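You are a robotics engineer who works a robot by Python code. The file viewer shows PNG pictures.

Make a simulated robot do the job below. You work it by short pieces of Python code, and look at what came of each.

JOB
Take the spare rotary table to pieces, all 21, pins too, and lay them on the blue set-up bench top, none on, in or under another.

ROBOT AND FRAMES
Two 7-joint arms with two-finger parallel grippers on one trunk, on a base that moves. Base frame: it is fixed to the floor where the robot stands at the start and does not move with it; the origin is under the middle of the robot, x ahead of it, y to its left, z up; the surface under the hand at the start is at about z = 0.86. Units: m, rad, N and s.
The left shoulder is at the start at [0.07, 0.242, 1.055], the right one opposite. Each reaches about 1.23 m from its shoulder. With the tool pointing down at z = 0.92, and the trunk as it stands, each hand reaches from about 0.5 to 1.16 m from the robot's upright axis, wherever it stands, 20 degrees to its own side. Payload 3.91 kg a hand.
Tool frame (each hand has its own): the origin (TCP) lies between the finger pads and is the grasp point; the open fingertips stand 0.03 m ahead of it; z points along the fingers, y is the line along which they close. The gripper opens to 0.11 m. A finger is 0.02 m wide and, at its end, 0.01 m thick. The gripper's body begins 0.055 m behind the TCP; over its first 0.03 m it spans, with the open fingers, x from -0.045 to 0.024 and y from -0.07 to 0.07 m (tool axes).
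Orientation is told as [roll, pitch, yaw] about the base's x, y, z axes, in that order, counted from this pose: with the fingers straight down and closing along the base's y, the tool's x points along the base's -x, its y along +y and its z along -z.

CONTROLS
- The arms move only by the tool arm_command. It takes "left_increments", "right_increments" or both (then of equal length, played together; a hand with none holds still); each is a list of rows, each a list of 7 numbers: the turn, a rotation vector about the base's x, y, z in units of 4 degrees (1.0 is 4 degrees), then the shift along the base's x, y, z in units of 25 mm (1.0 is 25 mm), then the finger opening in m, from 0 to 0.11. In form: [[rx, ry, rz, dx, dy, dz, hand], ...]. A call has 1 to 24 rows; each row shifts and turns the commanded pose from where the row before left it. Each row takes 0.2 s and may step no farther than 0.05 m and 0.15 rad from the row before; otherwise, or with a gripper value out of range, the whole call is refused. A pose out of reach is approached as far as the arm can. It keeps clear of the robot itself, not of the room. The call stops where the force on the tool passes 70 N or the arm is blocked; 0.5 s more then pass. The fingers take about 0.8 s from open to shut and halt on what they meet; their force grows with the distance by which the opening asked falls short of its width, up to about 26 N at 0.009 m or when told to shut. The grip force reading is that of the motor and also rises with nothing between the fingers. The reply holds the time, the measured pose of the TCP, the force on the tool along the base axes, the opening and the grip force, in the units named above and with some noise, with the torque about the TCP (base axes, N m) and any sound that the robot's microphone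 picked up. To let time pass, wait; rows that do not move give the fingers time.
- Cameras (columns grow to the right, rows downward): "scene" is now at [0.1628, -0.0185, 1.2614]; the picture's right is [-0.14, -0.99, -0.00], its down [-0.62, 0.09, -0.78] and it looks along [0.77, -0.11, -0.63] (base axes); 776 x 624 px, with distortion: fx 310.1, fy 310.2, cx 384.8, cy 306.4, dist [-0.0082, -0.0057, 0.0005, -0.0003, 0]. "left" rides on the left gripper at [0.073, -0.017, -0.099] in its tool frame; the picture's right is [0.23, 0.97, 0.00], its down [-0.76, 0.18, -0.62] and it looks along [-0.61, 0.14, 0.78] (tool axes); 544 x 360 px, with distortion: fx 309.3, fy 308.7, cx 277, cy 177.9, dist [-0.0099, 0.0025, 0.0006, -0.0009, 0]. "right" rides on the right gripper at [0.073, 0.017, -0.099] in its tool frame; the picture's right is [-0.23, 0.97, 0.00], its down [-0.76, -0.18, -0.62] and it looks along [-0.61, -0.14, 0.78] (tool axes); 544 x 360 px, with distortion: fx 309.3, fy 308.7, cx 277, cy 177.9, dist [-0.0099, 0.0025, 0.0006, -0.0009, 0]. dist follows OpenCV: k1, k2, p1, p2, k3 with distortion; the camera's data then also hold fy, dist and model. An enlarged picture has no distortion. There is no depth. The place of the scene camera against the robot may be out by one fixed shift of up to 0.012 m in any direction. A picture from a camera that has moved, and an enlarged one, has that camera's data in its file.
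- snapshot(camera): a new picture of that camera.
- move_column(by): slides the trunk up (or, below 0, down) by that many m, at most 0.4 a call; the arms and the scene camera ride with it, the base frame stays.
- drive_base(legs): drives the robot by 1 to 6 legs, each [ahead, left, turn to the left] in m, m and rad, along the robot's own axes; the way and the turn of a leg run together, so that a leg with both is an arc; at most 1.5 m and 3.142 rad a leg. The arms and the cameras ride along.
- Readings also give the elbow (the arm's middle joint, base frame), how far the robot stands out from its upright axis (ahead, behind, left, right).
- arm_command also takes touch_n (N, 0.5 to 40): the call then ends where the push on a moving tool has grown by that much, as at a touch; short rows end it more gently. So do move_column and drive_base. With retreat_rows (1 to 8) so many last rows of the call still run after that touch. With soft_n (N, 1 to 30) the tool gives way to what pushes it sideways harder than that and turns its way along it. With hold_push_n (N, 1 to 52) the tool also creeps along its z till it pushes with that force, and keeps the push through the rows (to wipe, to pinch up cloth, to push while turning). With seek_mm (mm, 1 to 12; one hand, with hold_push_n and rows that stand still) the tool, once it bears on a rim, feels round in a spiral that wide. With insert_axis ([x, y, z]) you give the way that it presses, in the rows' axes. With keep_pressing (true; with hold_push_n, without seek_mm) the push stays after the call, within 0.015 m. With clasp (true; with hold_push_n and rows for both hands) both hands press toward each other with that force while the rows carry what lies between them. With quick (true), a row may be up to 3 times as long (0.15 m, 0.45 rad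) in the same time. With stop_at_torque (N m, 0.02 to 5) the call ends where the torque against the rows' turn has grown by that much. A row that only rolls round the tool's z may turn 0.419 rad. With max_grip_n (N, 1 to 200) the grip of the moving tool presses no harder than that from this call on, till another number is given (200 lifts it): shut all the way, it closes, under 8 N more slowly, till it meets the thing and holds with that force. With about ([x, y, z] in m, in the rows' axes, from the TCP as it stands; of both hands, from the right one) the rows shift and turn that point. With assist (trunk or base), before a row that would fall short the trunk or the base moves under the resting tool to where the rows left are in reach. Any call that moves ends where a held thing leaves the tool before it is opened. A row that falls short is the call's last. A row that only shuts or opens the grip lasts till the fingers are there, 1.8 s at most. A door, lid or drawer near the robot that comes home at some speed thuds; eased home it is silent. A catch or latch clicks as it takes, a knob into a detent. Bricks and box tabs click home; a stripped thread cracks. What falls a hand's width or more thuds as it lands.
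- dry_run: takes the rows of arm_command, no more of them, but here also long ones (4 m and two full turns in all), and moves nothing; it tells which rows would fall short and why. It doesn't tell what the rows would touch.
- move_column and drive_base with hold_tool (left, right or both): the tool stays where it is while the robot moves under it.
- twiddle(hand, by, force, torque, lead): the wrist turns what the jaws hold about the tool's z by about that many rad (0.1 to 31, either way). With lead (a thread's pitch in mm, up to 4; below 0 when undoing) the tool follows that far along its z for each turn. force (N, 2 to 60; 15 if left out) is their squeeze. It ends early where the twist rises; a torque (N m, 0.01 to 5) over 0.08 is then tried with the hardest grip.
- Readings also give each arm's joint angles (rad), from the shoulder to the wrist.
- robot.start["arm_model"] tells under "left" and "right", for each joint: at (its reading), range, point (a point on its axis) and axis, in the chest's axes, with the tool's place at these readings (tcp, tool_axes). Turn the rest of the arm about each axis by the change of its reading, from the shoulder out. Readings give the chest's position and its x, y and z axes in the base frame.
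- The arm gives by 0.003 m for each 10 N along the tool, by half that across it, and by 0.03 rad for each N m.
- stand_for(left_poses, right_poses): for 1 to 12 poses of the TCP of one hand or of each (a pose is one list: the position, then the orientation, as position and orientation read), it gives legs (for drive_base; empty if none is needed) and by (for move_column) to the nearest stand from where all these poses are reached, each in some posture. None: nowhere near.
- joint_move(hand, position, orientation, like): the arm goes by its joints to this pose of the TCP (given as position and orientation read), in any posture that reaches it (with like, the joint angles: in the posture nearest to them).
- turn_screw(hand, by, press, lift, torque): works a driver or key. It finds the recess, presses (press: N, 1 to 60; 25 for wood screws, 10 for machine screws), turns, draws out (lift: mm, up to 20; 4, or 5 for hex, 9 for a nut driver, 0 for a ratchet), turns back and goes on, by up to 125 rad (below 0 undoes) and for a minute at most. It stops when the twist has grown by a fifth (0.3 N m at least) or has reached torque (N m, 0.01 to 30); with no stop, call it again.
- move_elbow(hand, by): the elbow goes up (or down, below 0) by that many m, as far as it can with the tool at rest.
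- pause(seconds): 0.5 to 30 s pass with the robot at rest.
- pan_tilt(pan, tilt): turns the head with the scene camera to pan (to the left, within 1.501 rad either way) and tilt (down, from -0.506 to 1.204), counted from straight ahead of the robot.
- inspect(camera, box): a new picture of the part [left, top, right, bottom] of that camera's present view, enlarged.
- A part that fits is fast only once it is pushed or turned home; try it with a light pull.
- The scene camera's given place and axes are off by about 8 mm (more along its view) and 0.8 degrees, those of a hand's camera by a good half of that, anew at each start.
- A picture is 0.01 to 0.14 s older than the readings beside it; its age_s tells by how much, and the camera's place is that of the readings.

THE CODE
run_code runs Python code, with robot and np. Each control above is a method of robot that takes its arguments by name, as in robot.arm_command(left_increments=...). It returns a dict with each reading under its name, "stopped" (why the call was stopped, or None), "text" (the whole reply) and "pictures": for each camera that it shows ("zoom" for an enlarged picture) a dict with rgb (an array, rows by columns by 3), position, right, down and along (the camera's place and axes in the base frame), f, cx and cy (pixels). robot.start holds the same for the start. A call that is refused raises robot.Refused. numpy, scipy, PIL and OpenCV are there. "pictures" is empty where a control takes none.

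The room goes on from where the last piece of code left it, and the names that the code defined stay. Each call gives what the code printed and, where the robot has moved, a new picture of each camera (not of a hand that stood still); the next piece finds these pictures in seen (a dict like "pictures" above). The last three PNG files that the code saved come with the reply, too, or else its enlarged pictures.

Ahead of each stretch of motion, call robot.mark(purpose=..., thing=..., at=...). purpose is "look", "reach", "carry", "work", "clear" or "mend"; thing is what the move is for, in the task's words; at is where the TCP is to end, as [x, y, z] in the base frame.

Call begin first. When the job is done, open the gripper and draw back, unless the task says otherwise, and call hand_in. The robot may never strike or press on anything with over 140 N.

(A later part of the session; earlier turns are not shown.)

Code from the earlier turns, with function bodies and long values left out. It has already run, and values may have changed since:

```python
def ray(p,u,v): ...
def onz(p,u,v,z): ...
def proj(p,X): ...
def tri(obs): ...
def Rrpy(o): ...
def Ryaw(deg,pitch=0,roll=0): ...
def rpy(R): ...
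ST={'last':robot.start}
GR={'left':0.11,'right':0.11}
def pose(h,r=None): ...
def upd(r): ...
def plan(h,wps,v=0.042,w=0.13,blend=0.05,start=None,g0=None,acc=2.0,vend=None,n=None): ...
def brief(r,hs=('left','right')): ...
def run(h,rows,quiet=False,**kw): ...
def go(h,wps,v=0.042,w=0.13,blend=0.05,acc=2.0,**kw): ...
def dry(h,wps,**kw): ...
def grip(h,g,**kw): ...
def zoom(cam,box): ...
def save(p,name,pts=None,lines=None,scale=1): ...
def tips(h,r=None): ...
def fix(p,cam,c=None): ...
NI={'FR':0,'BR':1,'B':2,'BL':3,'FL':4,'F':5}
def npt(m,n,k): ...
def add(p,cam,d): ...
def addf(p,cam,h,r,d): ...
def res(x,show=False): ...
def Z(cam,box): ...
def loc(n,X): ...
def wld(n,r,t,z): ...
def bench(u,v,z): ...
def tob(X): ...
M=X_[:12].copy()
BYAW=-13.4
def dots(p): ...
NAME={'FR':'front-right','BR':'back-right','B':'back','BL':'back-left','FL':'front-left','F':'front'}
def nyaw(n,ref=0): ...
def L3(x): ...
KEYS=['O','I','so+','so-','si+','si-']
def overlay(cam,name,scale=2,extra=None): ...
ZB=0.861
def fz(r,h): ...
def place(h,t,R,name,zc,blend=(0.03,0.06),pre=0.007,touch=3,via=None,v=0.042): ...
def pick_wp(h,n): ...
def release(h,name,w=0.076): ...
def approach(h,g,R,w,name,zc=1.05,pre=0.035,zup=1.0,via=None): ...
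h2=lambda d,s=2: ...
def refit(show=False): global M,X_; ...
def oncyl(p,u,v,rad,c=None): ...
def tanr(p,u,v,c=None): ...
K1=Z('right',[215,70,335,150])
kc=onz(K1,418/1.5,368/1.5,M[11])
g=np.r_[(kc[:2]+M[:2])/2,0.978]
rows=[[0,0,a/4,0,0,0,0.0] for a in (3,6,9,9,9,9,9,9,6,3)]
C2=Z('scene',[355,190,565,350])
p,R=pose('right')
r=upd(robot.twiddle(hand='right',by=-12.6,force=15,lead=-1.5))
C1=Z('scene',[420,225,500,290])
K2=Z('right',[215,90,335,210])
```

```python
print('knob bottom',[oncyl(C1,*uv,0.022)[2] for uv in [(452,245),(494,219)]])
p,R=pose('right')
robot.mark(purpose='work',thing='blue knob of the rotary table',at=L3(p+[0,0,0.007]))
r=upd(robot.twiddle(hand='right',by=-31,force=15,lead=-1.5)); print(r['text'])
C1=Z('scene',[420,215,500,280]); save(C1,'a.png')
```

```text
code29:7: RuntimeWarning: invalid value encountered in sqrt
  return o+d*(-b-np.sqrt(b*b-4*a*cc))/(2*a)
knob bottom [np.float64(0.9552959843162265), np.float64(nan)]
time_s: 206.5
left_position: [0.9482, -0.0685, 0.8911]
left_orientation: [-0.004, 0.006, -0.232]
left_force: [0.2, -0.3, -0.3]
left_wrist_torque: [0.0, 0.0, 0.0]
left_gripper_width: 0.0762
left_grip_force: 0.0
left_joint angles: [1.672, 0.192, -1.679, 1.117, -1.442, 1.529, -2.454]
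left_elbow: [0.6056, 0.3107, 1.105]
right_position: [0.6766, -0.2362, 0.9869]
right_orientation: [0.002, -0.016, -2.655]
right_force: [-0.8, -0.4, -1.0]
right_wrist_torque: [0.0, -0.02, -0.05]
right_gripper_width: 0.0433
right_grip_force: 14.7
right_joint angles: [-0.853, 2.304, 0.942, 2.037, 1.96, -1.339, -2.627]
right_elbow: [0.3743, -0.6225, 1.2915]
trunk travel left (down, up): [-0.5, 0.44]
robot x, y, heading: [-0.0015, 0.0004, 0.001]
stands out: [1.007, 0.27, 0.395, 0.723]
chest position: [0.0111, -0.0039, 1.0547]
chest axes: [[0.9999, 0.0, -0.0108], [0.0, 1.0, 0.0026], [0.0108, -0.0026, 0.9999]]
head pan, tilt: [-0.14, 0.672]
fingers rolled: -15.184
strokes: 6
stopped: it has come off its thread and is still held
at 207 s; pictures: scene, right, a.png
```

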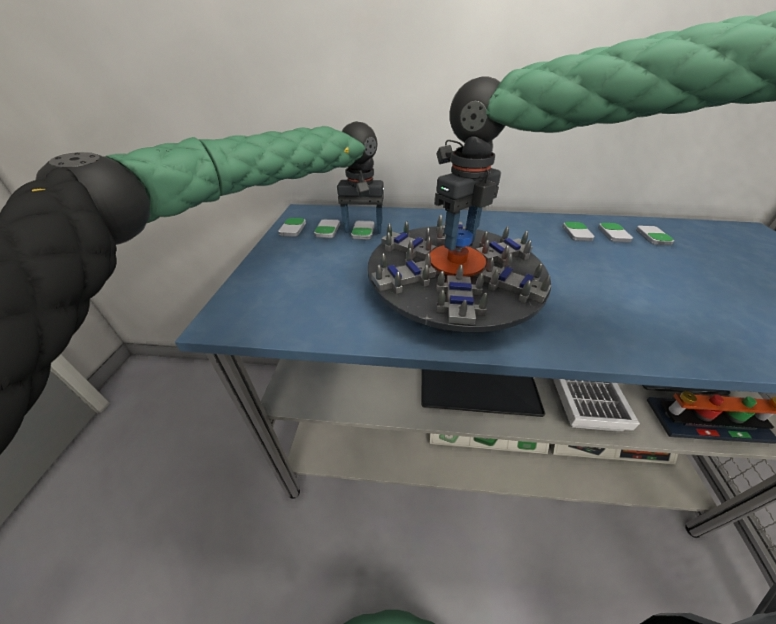

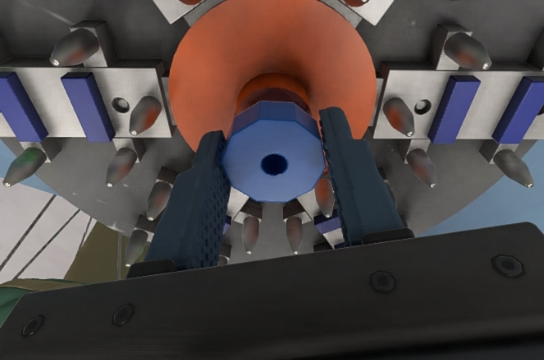

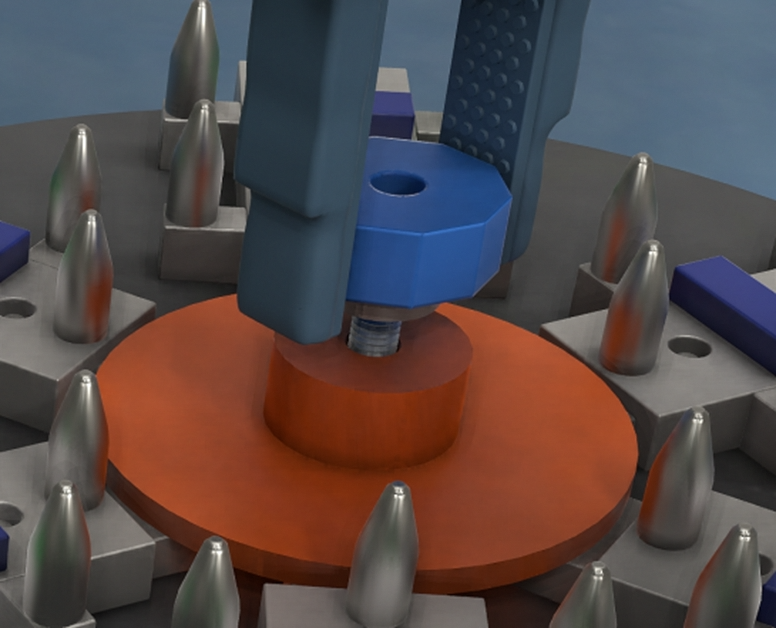

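```python
GR['right']=0.0
t=bench(0.73,0.36,0.894); p,R=pose('right')
wps=[(p+[0,0,0.045],Ryaw(-154),None),(np.r_[t[:2],1.02],Ryaw(110),None),(t+[0,0,0.01],Ryaw(75),None)]
d=dry('right',wps,blend=[0.02,0.05])
if 'every row' in d['text']:
    robot.mark(purpose='carry',thing='blue knob of the rotary table',at=L3(t))
    r=go('right',wps,blend=[0.02,0.05])
    p,R=pose('right')
    r=go('right',[(np.r_[p[:2],0.887],None,None)],v=0.003,acc=0,touch_n=3)
C1=Z('scene',[420,215,500,280]); save(C1,'a.png')
u,v=proj(fix(robot.snapshot(camera='scene')['pictures']['scene'],'scene'),t)[0]; C2=Z('scene',[u-30,v-20,u+30,v+28]); save(C2,'b.png')
```

```text
21 every row is in reach
right p [ 0.7653 -0.5012  0.9044] rpy [ 0.1 -0.2 75.3] F [-0.1, -0.1, -1.1] T [0.02, 0.0, 0.01] w 0.043 gf 25.6
  t 211.2 stopped: None []
right p [ 0.7666 -0.5001  0.8933] rpy [ 0.2 -0.2 75.3] F [-0.1, 0.3, 0.6] T [-0.02, -0.01, 0.01] w 0.043 gf 25.3
  t 212.8 stopped: stopped in row 6 (right hand): the force on the tool changed by as much as was asked; the commanded pose now lies on the row's line, as far along as the tool got []
at 213 s; pictures: scene, right, a.png, b.png
```

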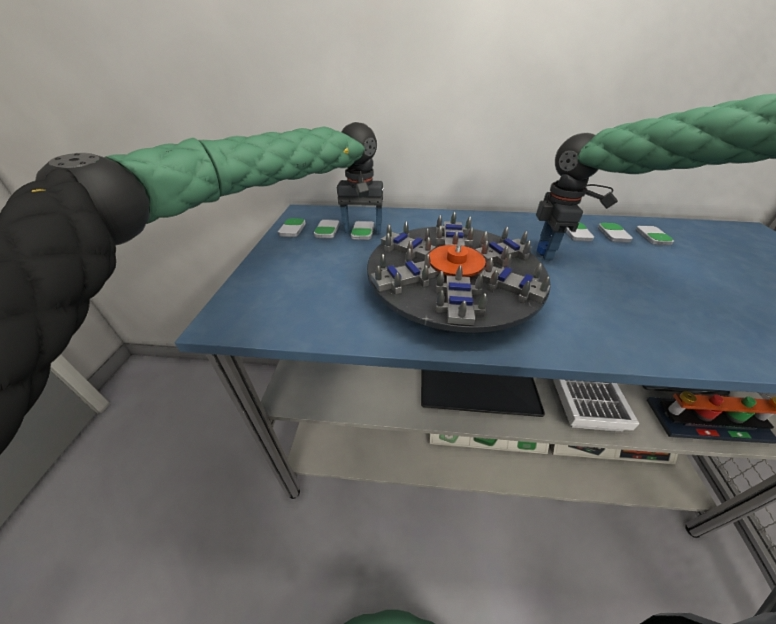

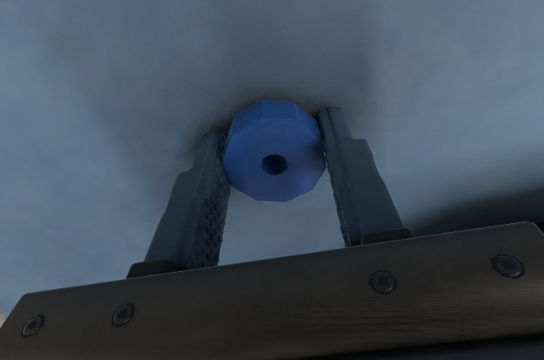

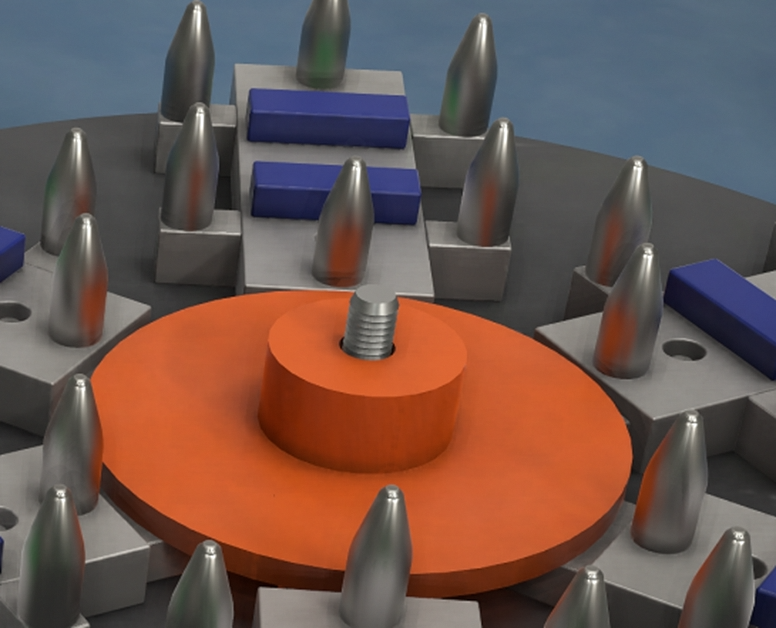

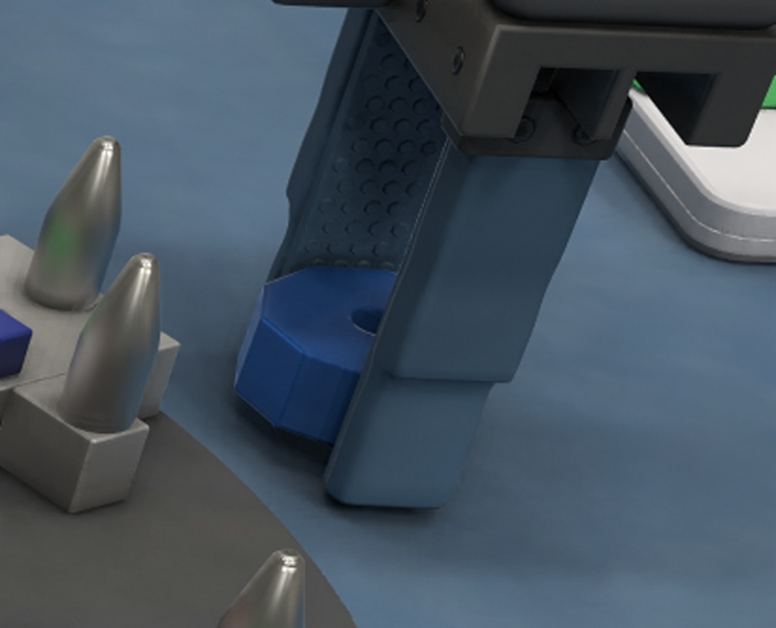

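```python
release('right','blue knob of the rotary table',0.065)
g=np.r_[M[:2],0.959]
approach('left',g,Ryaw(BYAW),0.06,'orange clamp of the rotary table',zc=1.06,pre=0.045,zup=1.02)
P=overlay('left','a.png',extra=[npt(M,n,k) for n in NI for k in KEYS]+[np.r_[M[:2],0.956]]+[np.r_[M[:2]+0.02*np.array([np.cos(a),np.sin(a)]),0.944] for a in np.arange(0,6.28,0.785)])
```

```text
14 every row is in reach
left p [ 0.6731 -0.2368  1.0039] rpy [  0.    0.  -13.1] F [-0.9, 0.0, 0.4] T [-0.02, -0.02, 0.01] w 0.0604 gf 0.0
  t 216.9 stopped: None []
at 217 s; pictures: scene, right, left, a.png
```

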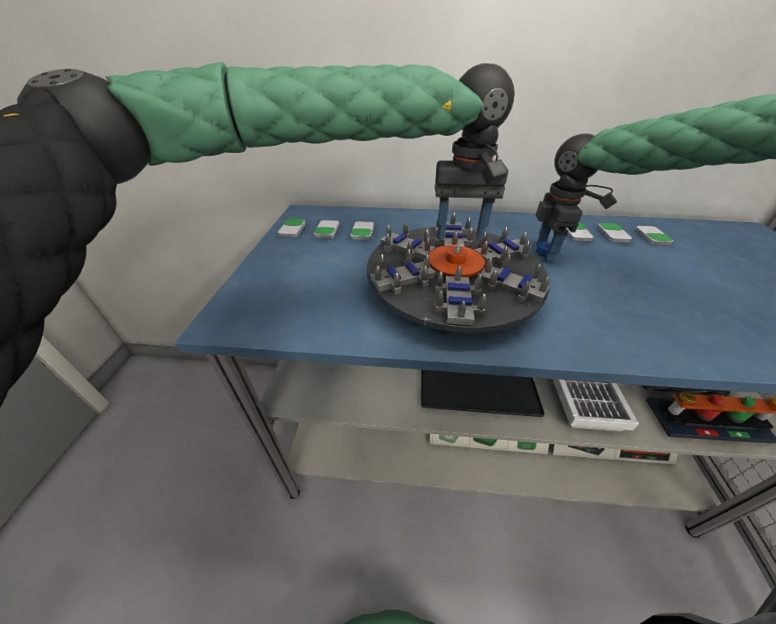

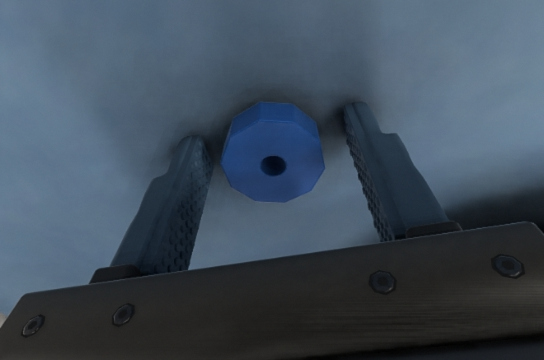

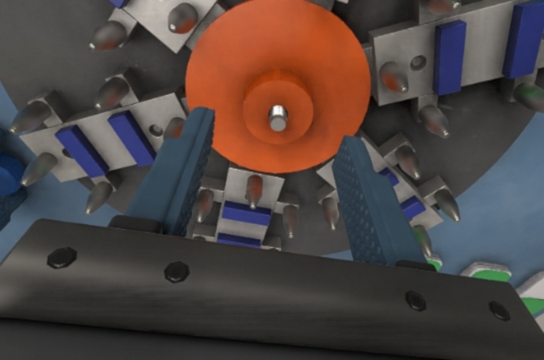

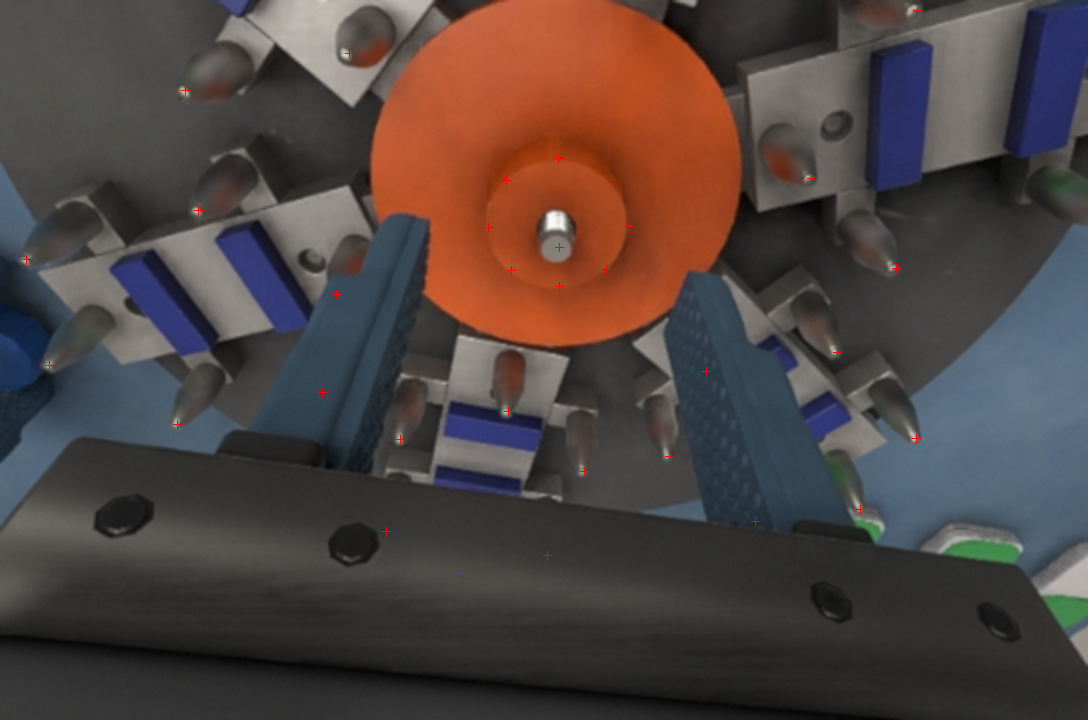

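```python
g=np.r_[M[:2]+[0,-0.0005],0.959]
robot.mark(purpose='reach',thing='orange clamp of the rotary table',at=L3(g))
r=go('left',[(g,Ryaw(BYAW),None)],v=0.02)
r=grip('left',0.0); zg=r['left_position'][2]
p,R=pose('left')
robot.mark(purpose='carry',thing='orange clamp of the rotary table',at=L3(p+[0,0,0.06]))
r=go('left',[(p+[0,0,0.06],None,None)],v=0.012,touch_n=12)
C1=Z('scene',[410,205,510,290]); save(C1,'a.png')
```

```text
left p [ 0.6767 -0.2345  0.961 ] rpy [ -0.1   0.1 -13.7] F [0.0, -1.0, 0.2] T [0.0, -0.03, 0.01] w 0.0604 gf 0.1
  t 218.4 stopped: None []
left p [ 0.6767 -0.2349  0.9613] rpy [ -0.1   0.1 -13.7] F [-0.2, -2.3, 2.3] T [0.09, -0.02, -0.04] w 0.0395 gf 26.3
  t 219.7 stopped: None []
left p [ 0.6758 -0.2354  1.021 ] rpy [  0.1   0.2 -13.8] F [0.5, 0.8, -2.4] T [0.01, -0.01, 0.01] w 0.0395 gf 25.7
  t 222.8 stopped: None []
at 223 s; pictures: scene, left, a.png
```

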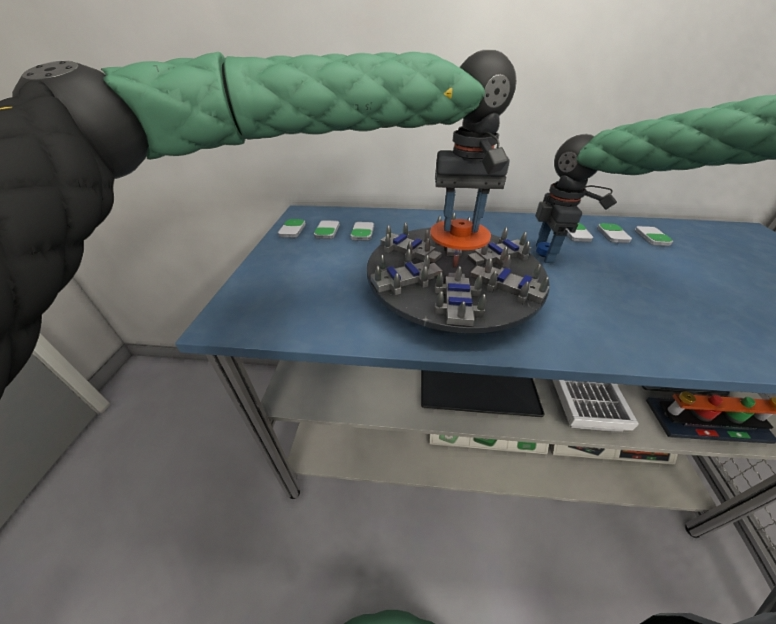

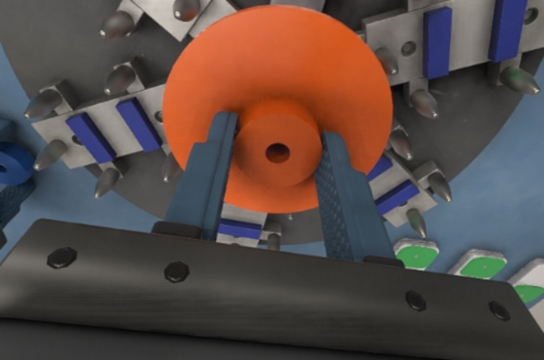

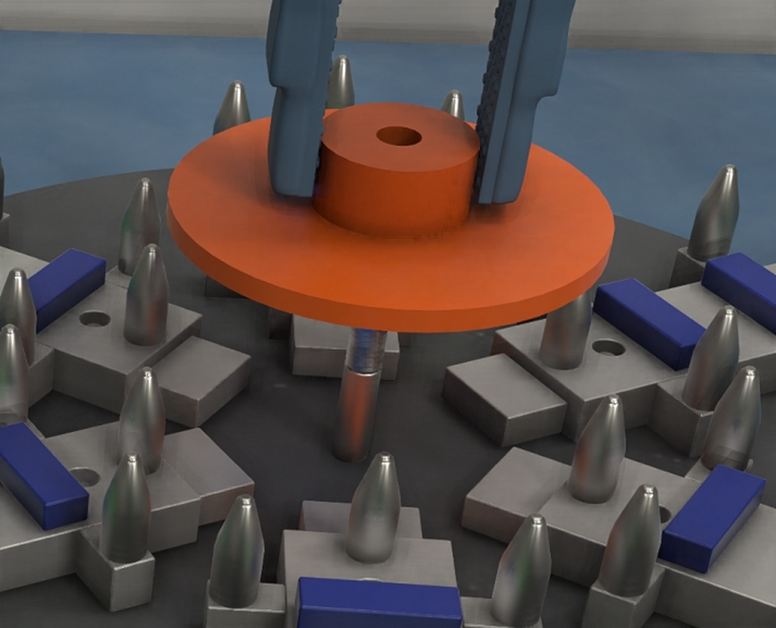

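```python
t=bench(0.19,0.10,0.904); p,R=pose('left')
wps=[(p+[0,0,0.012],None,None),(np.r_[t[:2],1.03],Ryaw(BYAW),None),(t+[0,0,0.008],None,None)]
d=dry('left',wps,blend=[0.01,0.05])
if 'every row' in d['text']:
    robot.mark(purpose='carry',thing='orange clamp of the rotary table',at=L3(t))
    r=go('left',wps,blend=[0.01,0.05])
    p,R=pose('left')
    r=go('left',[(np.r_[p[:2],0.897],None,None)],v=0.003,acc=0,touch_n=3)
C1=Z('scene',[425,230,495,287]); save(C1,'a.png')
```

```text
13 every row is in reach
left p [0.6386 0.0869 0.9103] rpy [ -0.1  -0.1 -13.1] F [-0.9, 0.3, -1.9] T [0.02, -0.02, 0.0] w 0.0395 gf 26.0
  t 226.0 stopped: None []
left p [0.6384 0.0852 0.9001] rpy [ -0.1  -0.1 -13.1] F [-0.5, 0.0, -2.0] T [0.03, 0.02, 0.01] w 0.0395 gf 25.5
  t 227.7 stopped: stopped in row 5 (left hand): the force on the tool changed by as much as was asked; the commanded pose now lies on the row's line, as far along as the tool got []
at 228 s; pictures: scene, left, a.png
```

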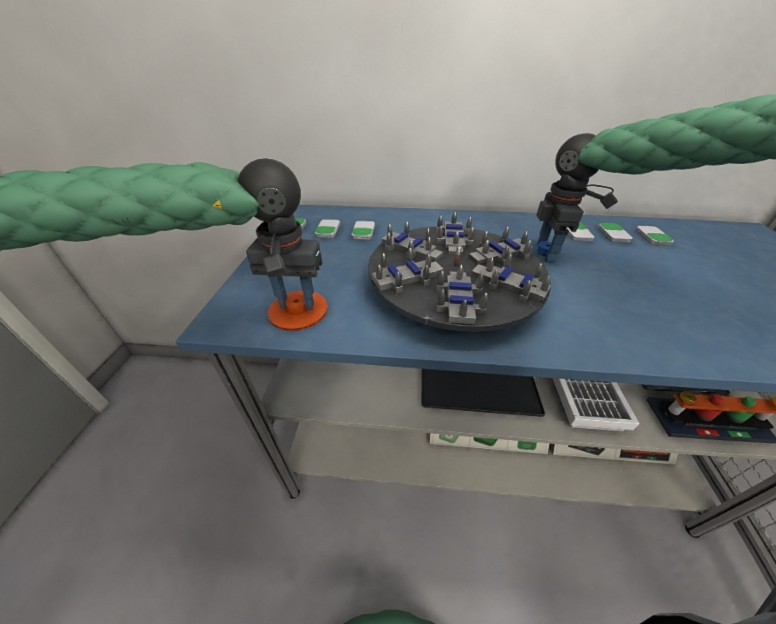

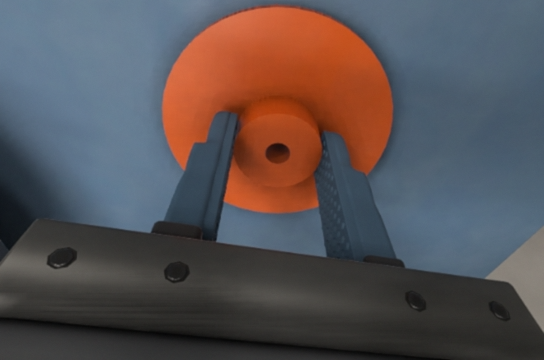

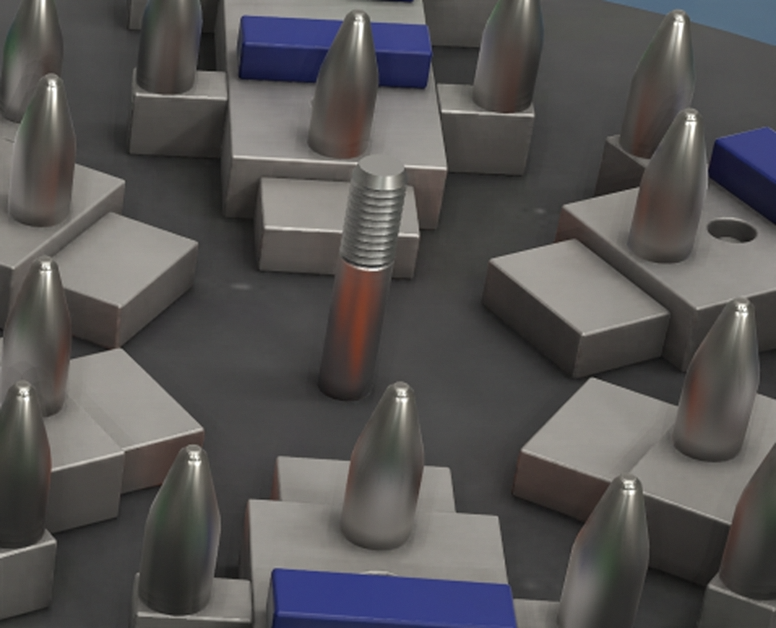

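```python
release('left','orange clamp of the rotary table',0.06)
n='FR'; g=wld(n,0.117,0,0.944)
approach('right',g,Ryaw(nyaw(n)),0.06,'front-right nest of the rotary table',zc=1.04,pre=0.045,zup=1.02)
P=overlay('right','a.png')
```

```text
12 every row is in reach
right p [ 0.5897 -0.3181  0.9886] rpy [ 0.3  0.2 44.6] F [0.5, 0.5, -0.2] T [0.02, 0.0, 0.0] w 0.0603 gf 0.1
  t 231.4 stopped: None []
at 231 s; pictures: scene, right, left, a.png
```

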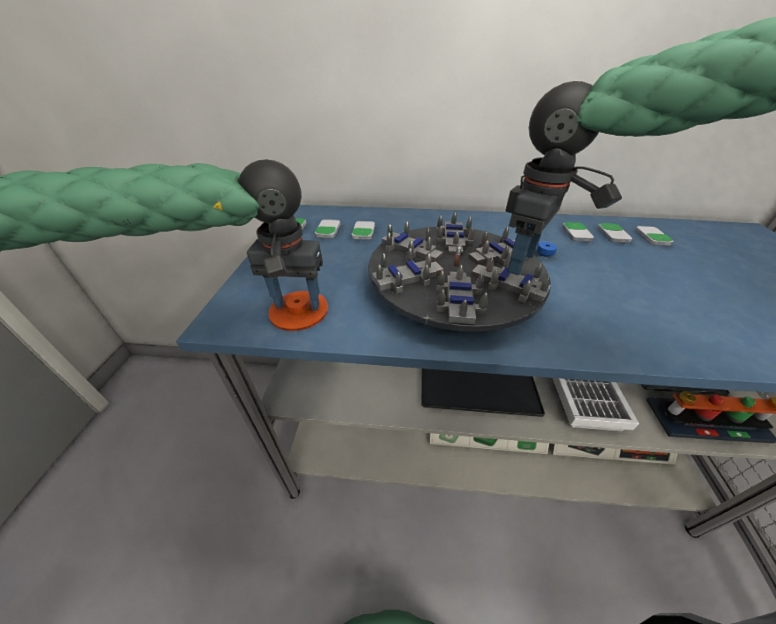

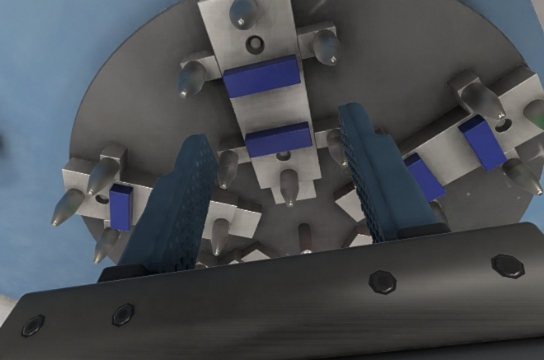

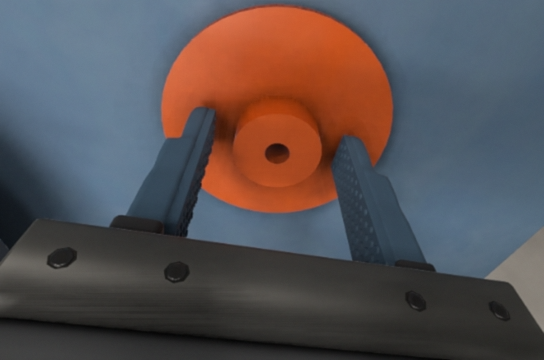

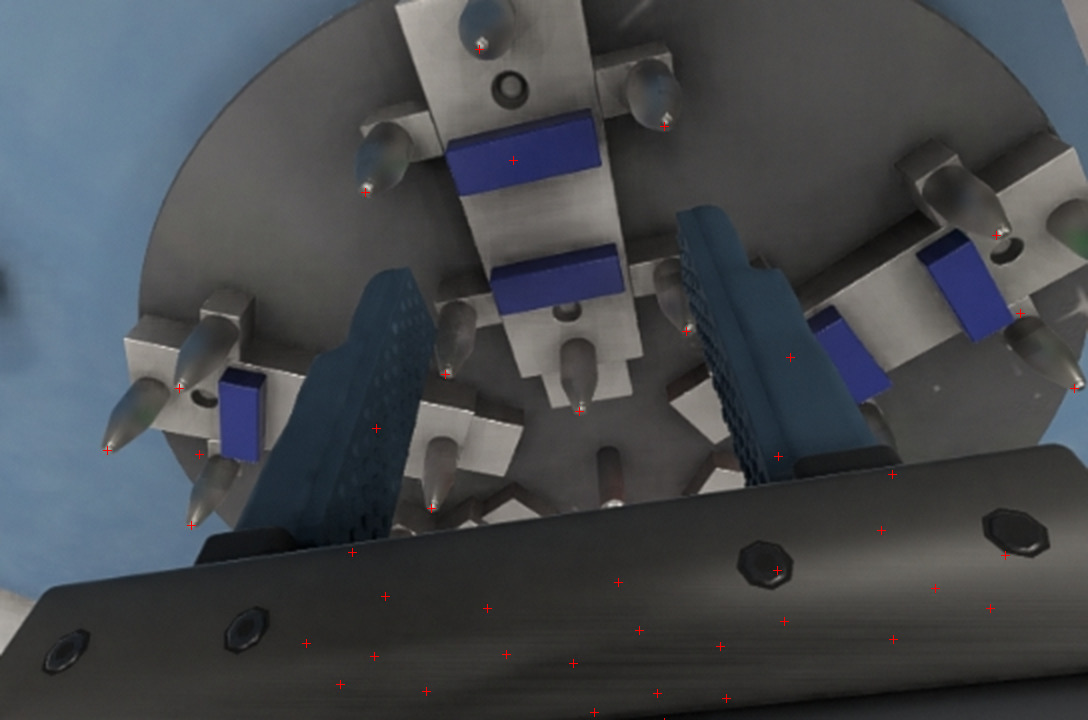

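```python
def pick_nest(h,n,lift=0.03):
    g=wld(n,0.117,0,0.9445)
    robot.mark(purpose='reach',thing=NAME[n]+' nest of the rotary table',at=L3(g))
    r=go(h,[(g,Ryaw(nyaw(n)),None)],v=0.018)
    if r['stopped']: raise RuntimeError(r['stopped'])
    r=grip(h,0.0)
    if not 0.036<r[h+'_gripper_width']<0.044: raise RuntimeError('width')
    p,R=pose(h); ST['zg']=p[2]
    robot.mark(purpose='carry',thing=NAME[n]+' nest of the rotary table',at=L3(p+[0,0,lift]))
    return go(h,[(p+[0,0,lift],None,None)],v=0.008,touch_n=18)
r=pick_nest('right','FR',0.035)
B1=Z('scene',[470,235,570,316]); save(B1,'a.png')
B2=Z('right',[170,0,390,146]); save(B2,'b.png',scale=1.5)
```

```text
right p [ 0.5922 -0.3173  0.9463] rpy [ 0.1 -0.2 44.7] F [0.0, 0.2, -0.8] T [-0.02, -0.02, -0.01] w 0.0603 gf 0.1
  t 232.7 stopped: None []
right p [ 0.5925 -0.3174  0.9466] rpy [ 0.1 -0.2 44.7] F [-0.2, -0.6, 0.3] T [-0.07, -0.02, -0.06] w 0.0417 gf 26.0
  t 233.8 stopped: None []
right p [ 0.5934 -0.3185  0.9802] rpy [-0.2 -0.1 44.7] F [-0.3, 0.5, -2.3] T [0.0, -0.02, 0.02] w 0.0417 gf 26.5
  t 235.8 stopped: None []
at 236 s; pictures: scene, right, a.png, b.png
```

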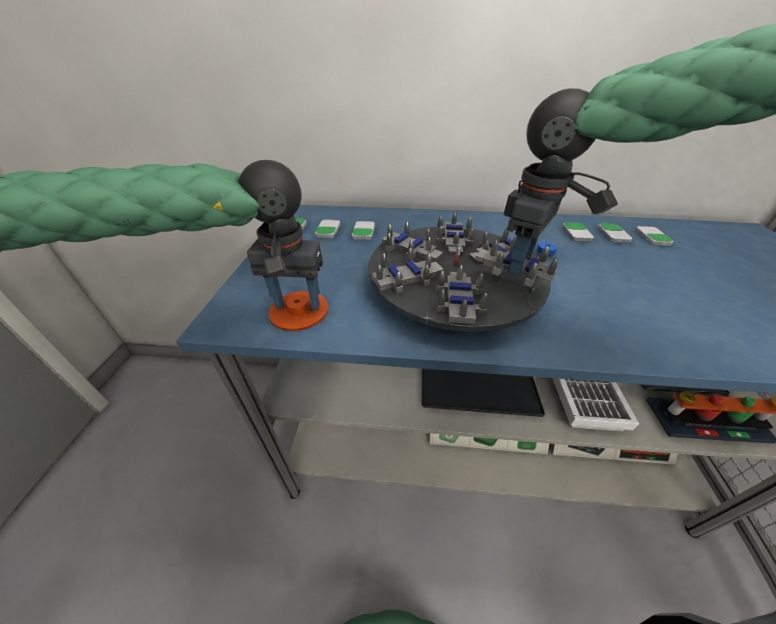

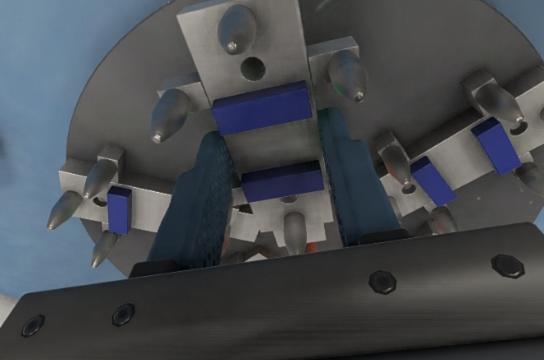

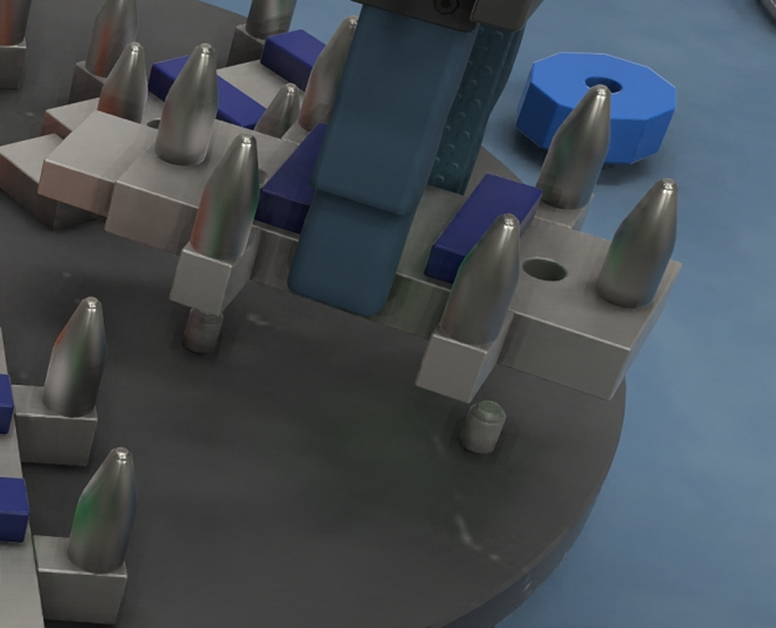

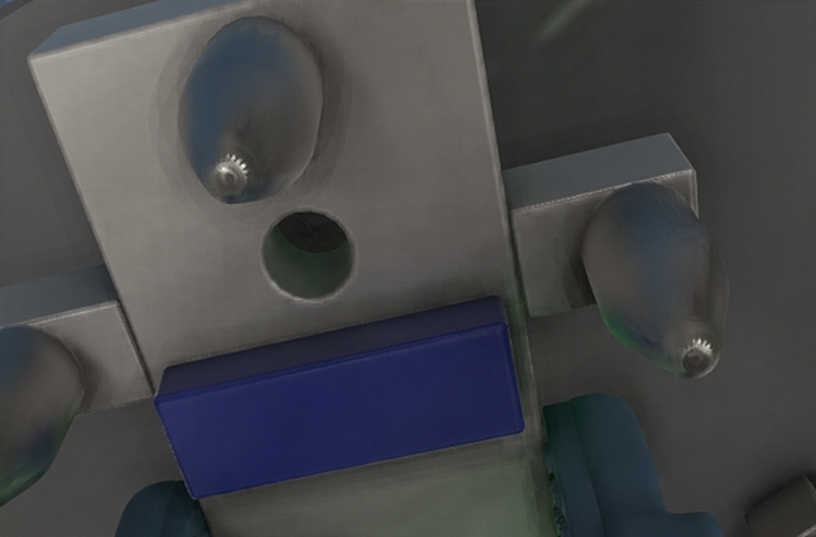

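```python
r=place('right',bench(0.73,0.49,ZB+ST['zg']-0.9125),Ryaw(BYAW),'front-right nest of the rotary table',1.03)
Sc=fix(robot.snapshot(camera='scene')['pictures']['scene'],'scene')
def Zat(cam,X,half):
    P=fix(robot.snapshot(camera=cam)['pictures'][cam],cam); u,v=proj(P,X)[0]; H,W=P['rgb'].shape[:2]; a=H/W
    u=np.clip(u,half,W-half); v=np.clip(v,half*a,H-half*a)
    return Z(cam,[u-half,v-half*a,u+half,v+half*a])
B1=Zat('scene',wld('FR',0.118,0,0.915),32); save(B1,'a.png')
```

```text
14 every row is in reach
right p [ 0.8921 -0.5317  0.9027] rpy [ -0.1   0.  -13.3] F [0.9, 0.3, -2.2] T [0.03, -0.03, 0.02] w 0.0417 gf 25.8
  t 239.1 stopped: None []
right p [ 0.892  -0.5305  0.8956] rpy [ -0.1  -0.1 -13.4] F [0.5, -0.3, -2.2] T [-0.03, -0.05, -0.02] w 0.0417 gf 26.3
  t 240.5 stopped: stopped in row 4 (right hand): the force on the tool changed by as much as was asked; the commanded pose now lies on the row's line, as far along as the tool got []
at 240 s; pictures: scene, right, a.png
```

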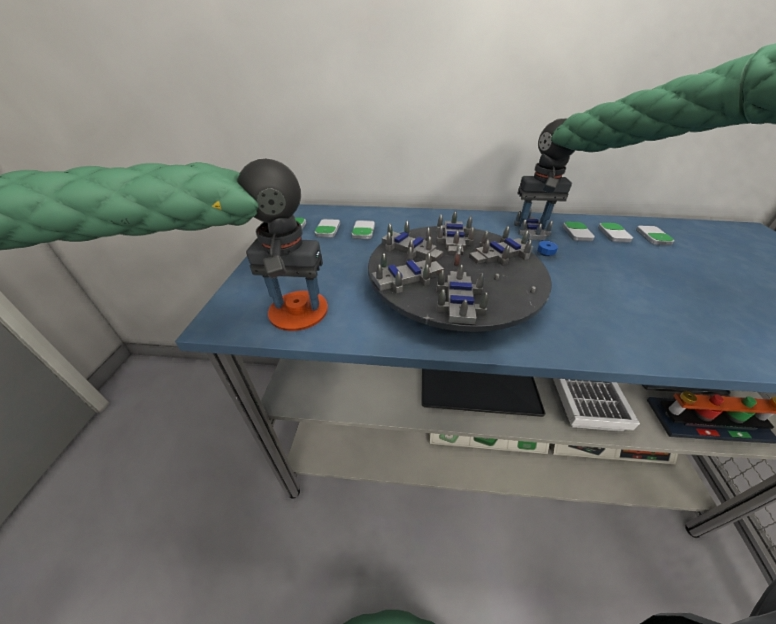

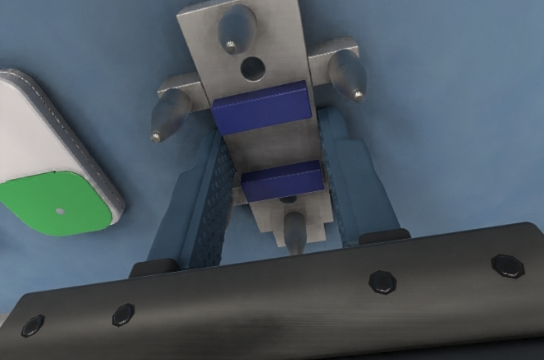

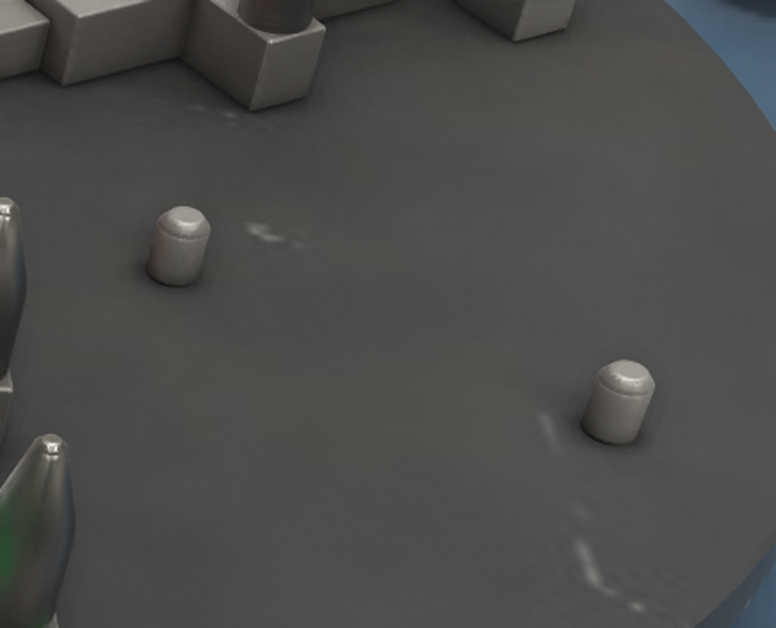

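```python
release('right','front-right nest of the rotary table',0.06)
n='BR'; g=wld(n,0.117,0,0.944)
approach('right',g,Ryaw(nyaw(n)),0.06,'back-right nest of the rotary table',zc=1.05,pre=0.06,zup=1.01)
P=overlay('right','a.png')
print(proj(P,[wld('FR',0.1523,0,0.912),wld('FR',0.0835,0,0.912)]))
B2=Zat('right',wld('FR',0.1523,0,0.915),45); save(B2,'b.png',scale=1.5)
```

```text
14 every row is in reach
right p [ 0.7037 -0.3479  1.0061] rpy [  0.1  -0.1 -75.6] F [-0.3, -0.5, -0.9] T [0.03, -0.02, 0.01] w 0.0595 gf 0.0
  t 244.6 stopped: None []
[[ 51.7869  70.91  ]
 [108.2344 -18.8504]]
at 245 s; pictures: scene, right, a.png, b.png
```

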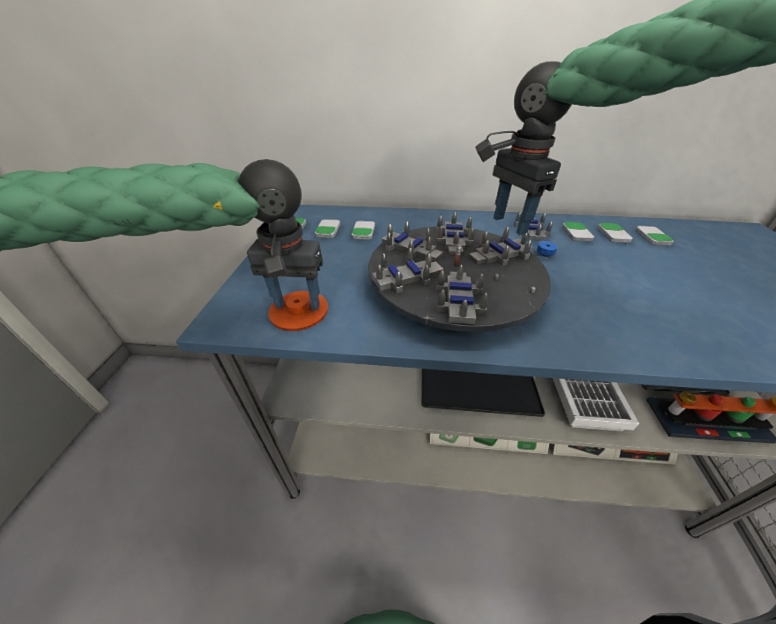

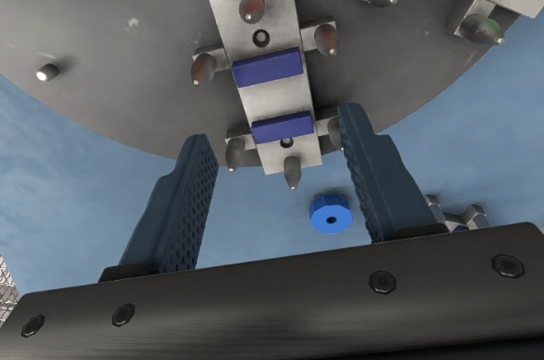

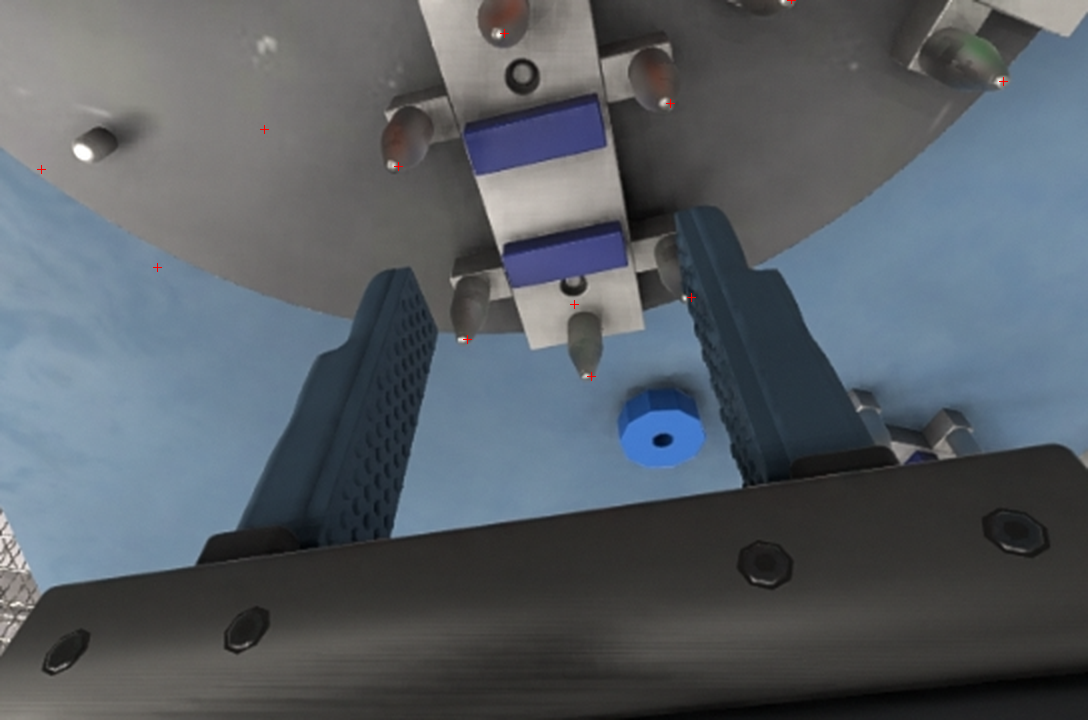

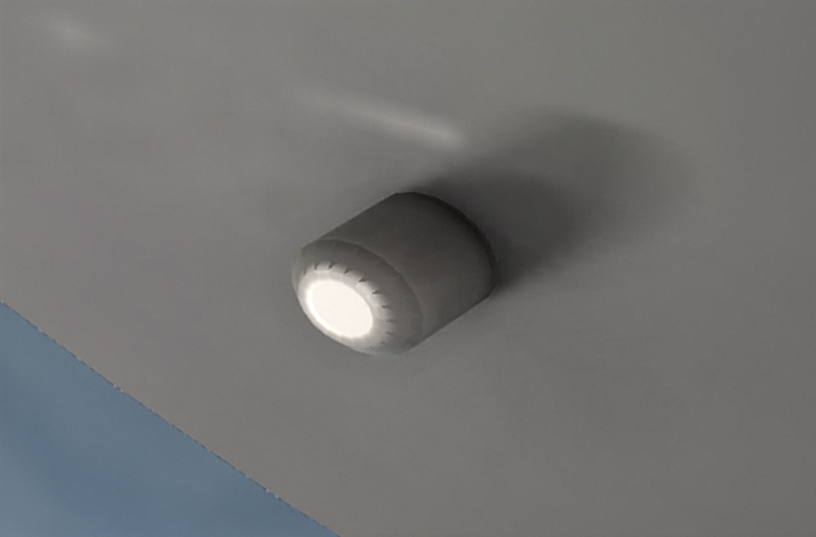

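```python
r=pick_nest('right','BR',0.02)
assert not r['stopped']
r=place('right',bench(0.62,0.50,ZB+ST['zg']-0.9125),Ryaw(BYAW),'back-right nest of the rotary table',1.035)
B2=Z('right',[130,0,400,180]); save(B2,'b.png',scale=1.5)
```

```text
right p [ 0.7055 -0.3512  0.9434] rpy [ -0.1   0.  -74.8] F [0.1, 0.0, 0.1] T [-0.01, 0.01, 0.0] w 0.0595 gf 0.0
  t 246.0 stopped: None []
right p [ 0.7052 -0.3508  0.9439] rpy [ -0.2   0.1 -74.8] F [-1.3, -1.0, 0.6] T [-0.02, -0.06, 0.02] w 0.0416 gf 25.9
  t 247.1 stopped: None []
right p [ 0.7055 -0.35    0.9638] rpy [ -0.2   0.2 -74.9] F [0.4, -0.1, -3.4] T [0.01, 0.02, -0.02] w 0.0416 gf 26.0
  t 248.5 stopped: None []
15 every row is in reach
right p [ 0.9297 -0.4243  0.8991] rpy [  0.1   0.  -13.6] F [0.3, 0.3, -2.7] T [-0.01, -0.02, -0.02] w 0.0416 gf 26.0
  t 251.9 stopped: None []
right p [ 0.9289 -0.4239  0.8954] rpy [ -0.1   0.1 -13.6] F [-0.1, -0.2, -3.0] T [0.0, 0.02, -0.01] w 0.0416 gf 26.2
  t 253.2 stopped: stopped in row 4 (right hand): the force on the tool changed by as much as was asked; the commanded pose now lies on the row's line, as far along as the tool got []
at 253 s; pictures: scene, right, b.png
```

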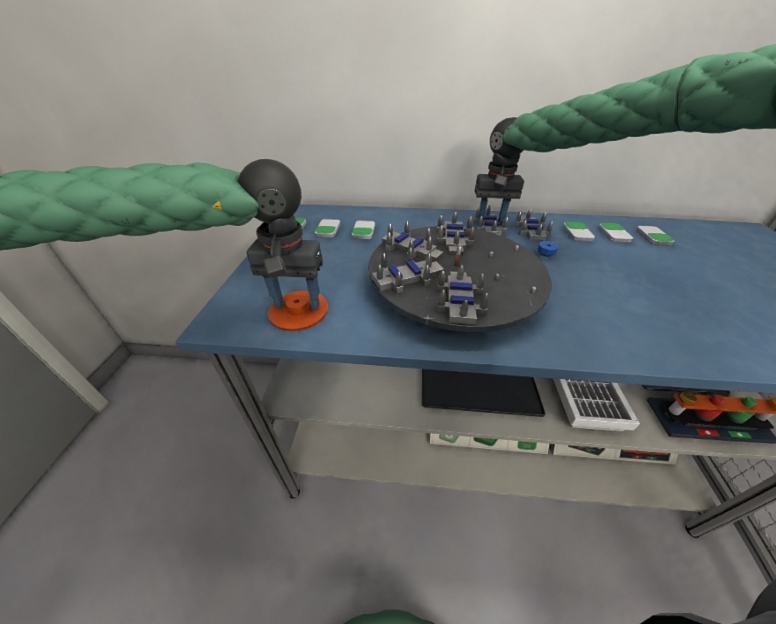

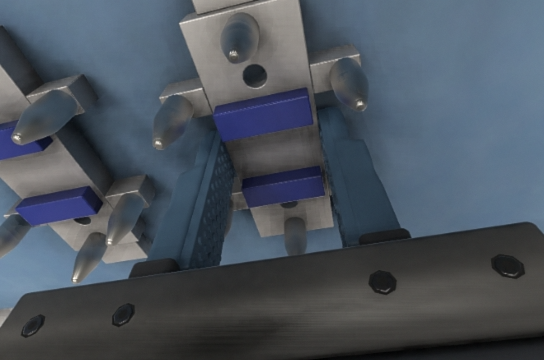

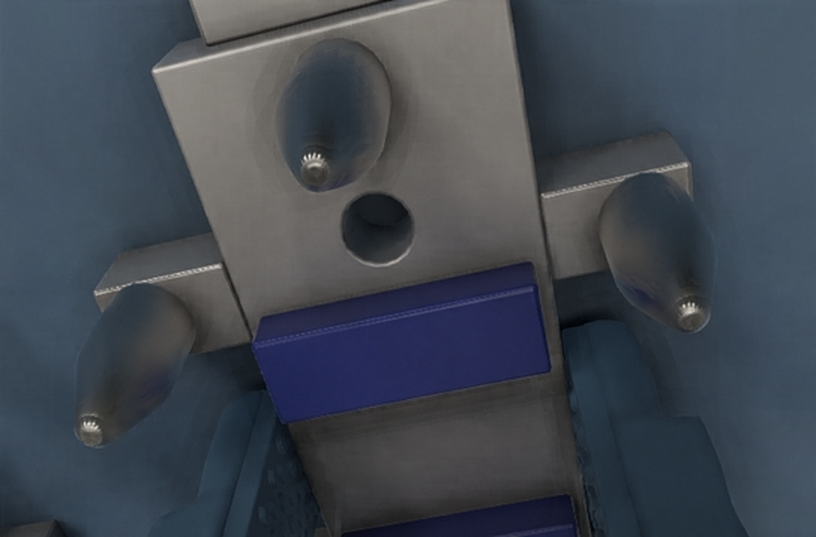

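```python
release('right','back-right nest of the rotary table',0.06)
n='B'; g=wld(n,0.117,0,0.944)
approach('right',g,Ryaw(nyaw(n)),0.06,'back nest of the rotary table',zc=1.04,pre=0.05,zup=1.02)
P=overlay('right','a.png')
```

```text
11 every row is in reach
right p [ 0.7871 -0.2644  0.997 ] rpy [  0.2  -0.2 -15.4] F [0.7, 0.4, -0.7] T [0.02, 0.0, 0.01] w 0.0597 gf 0.0
  t 256.4 stopped: None []
at 256 s; pictures: scene, right, a.png
```

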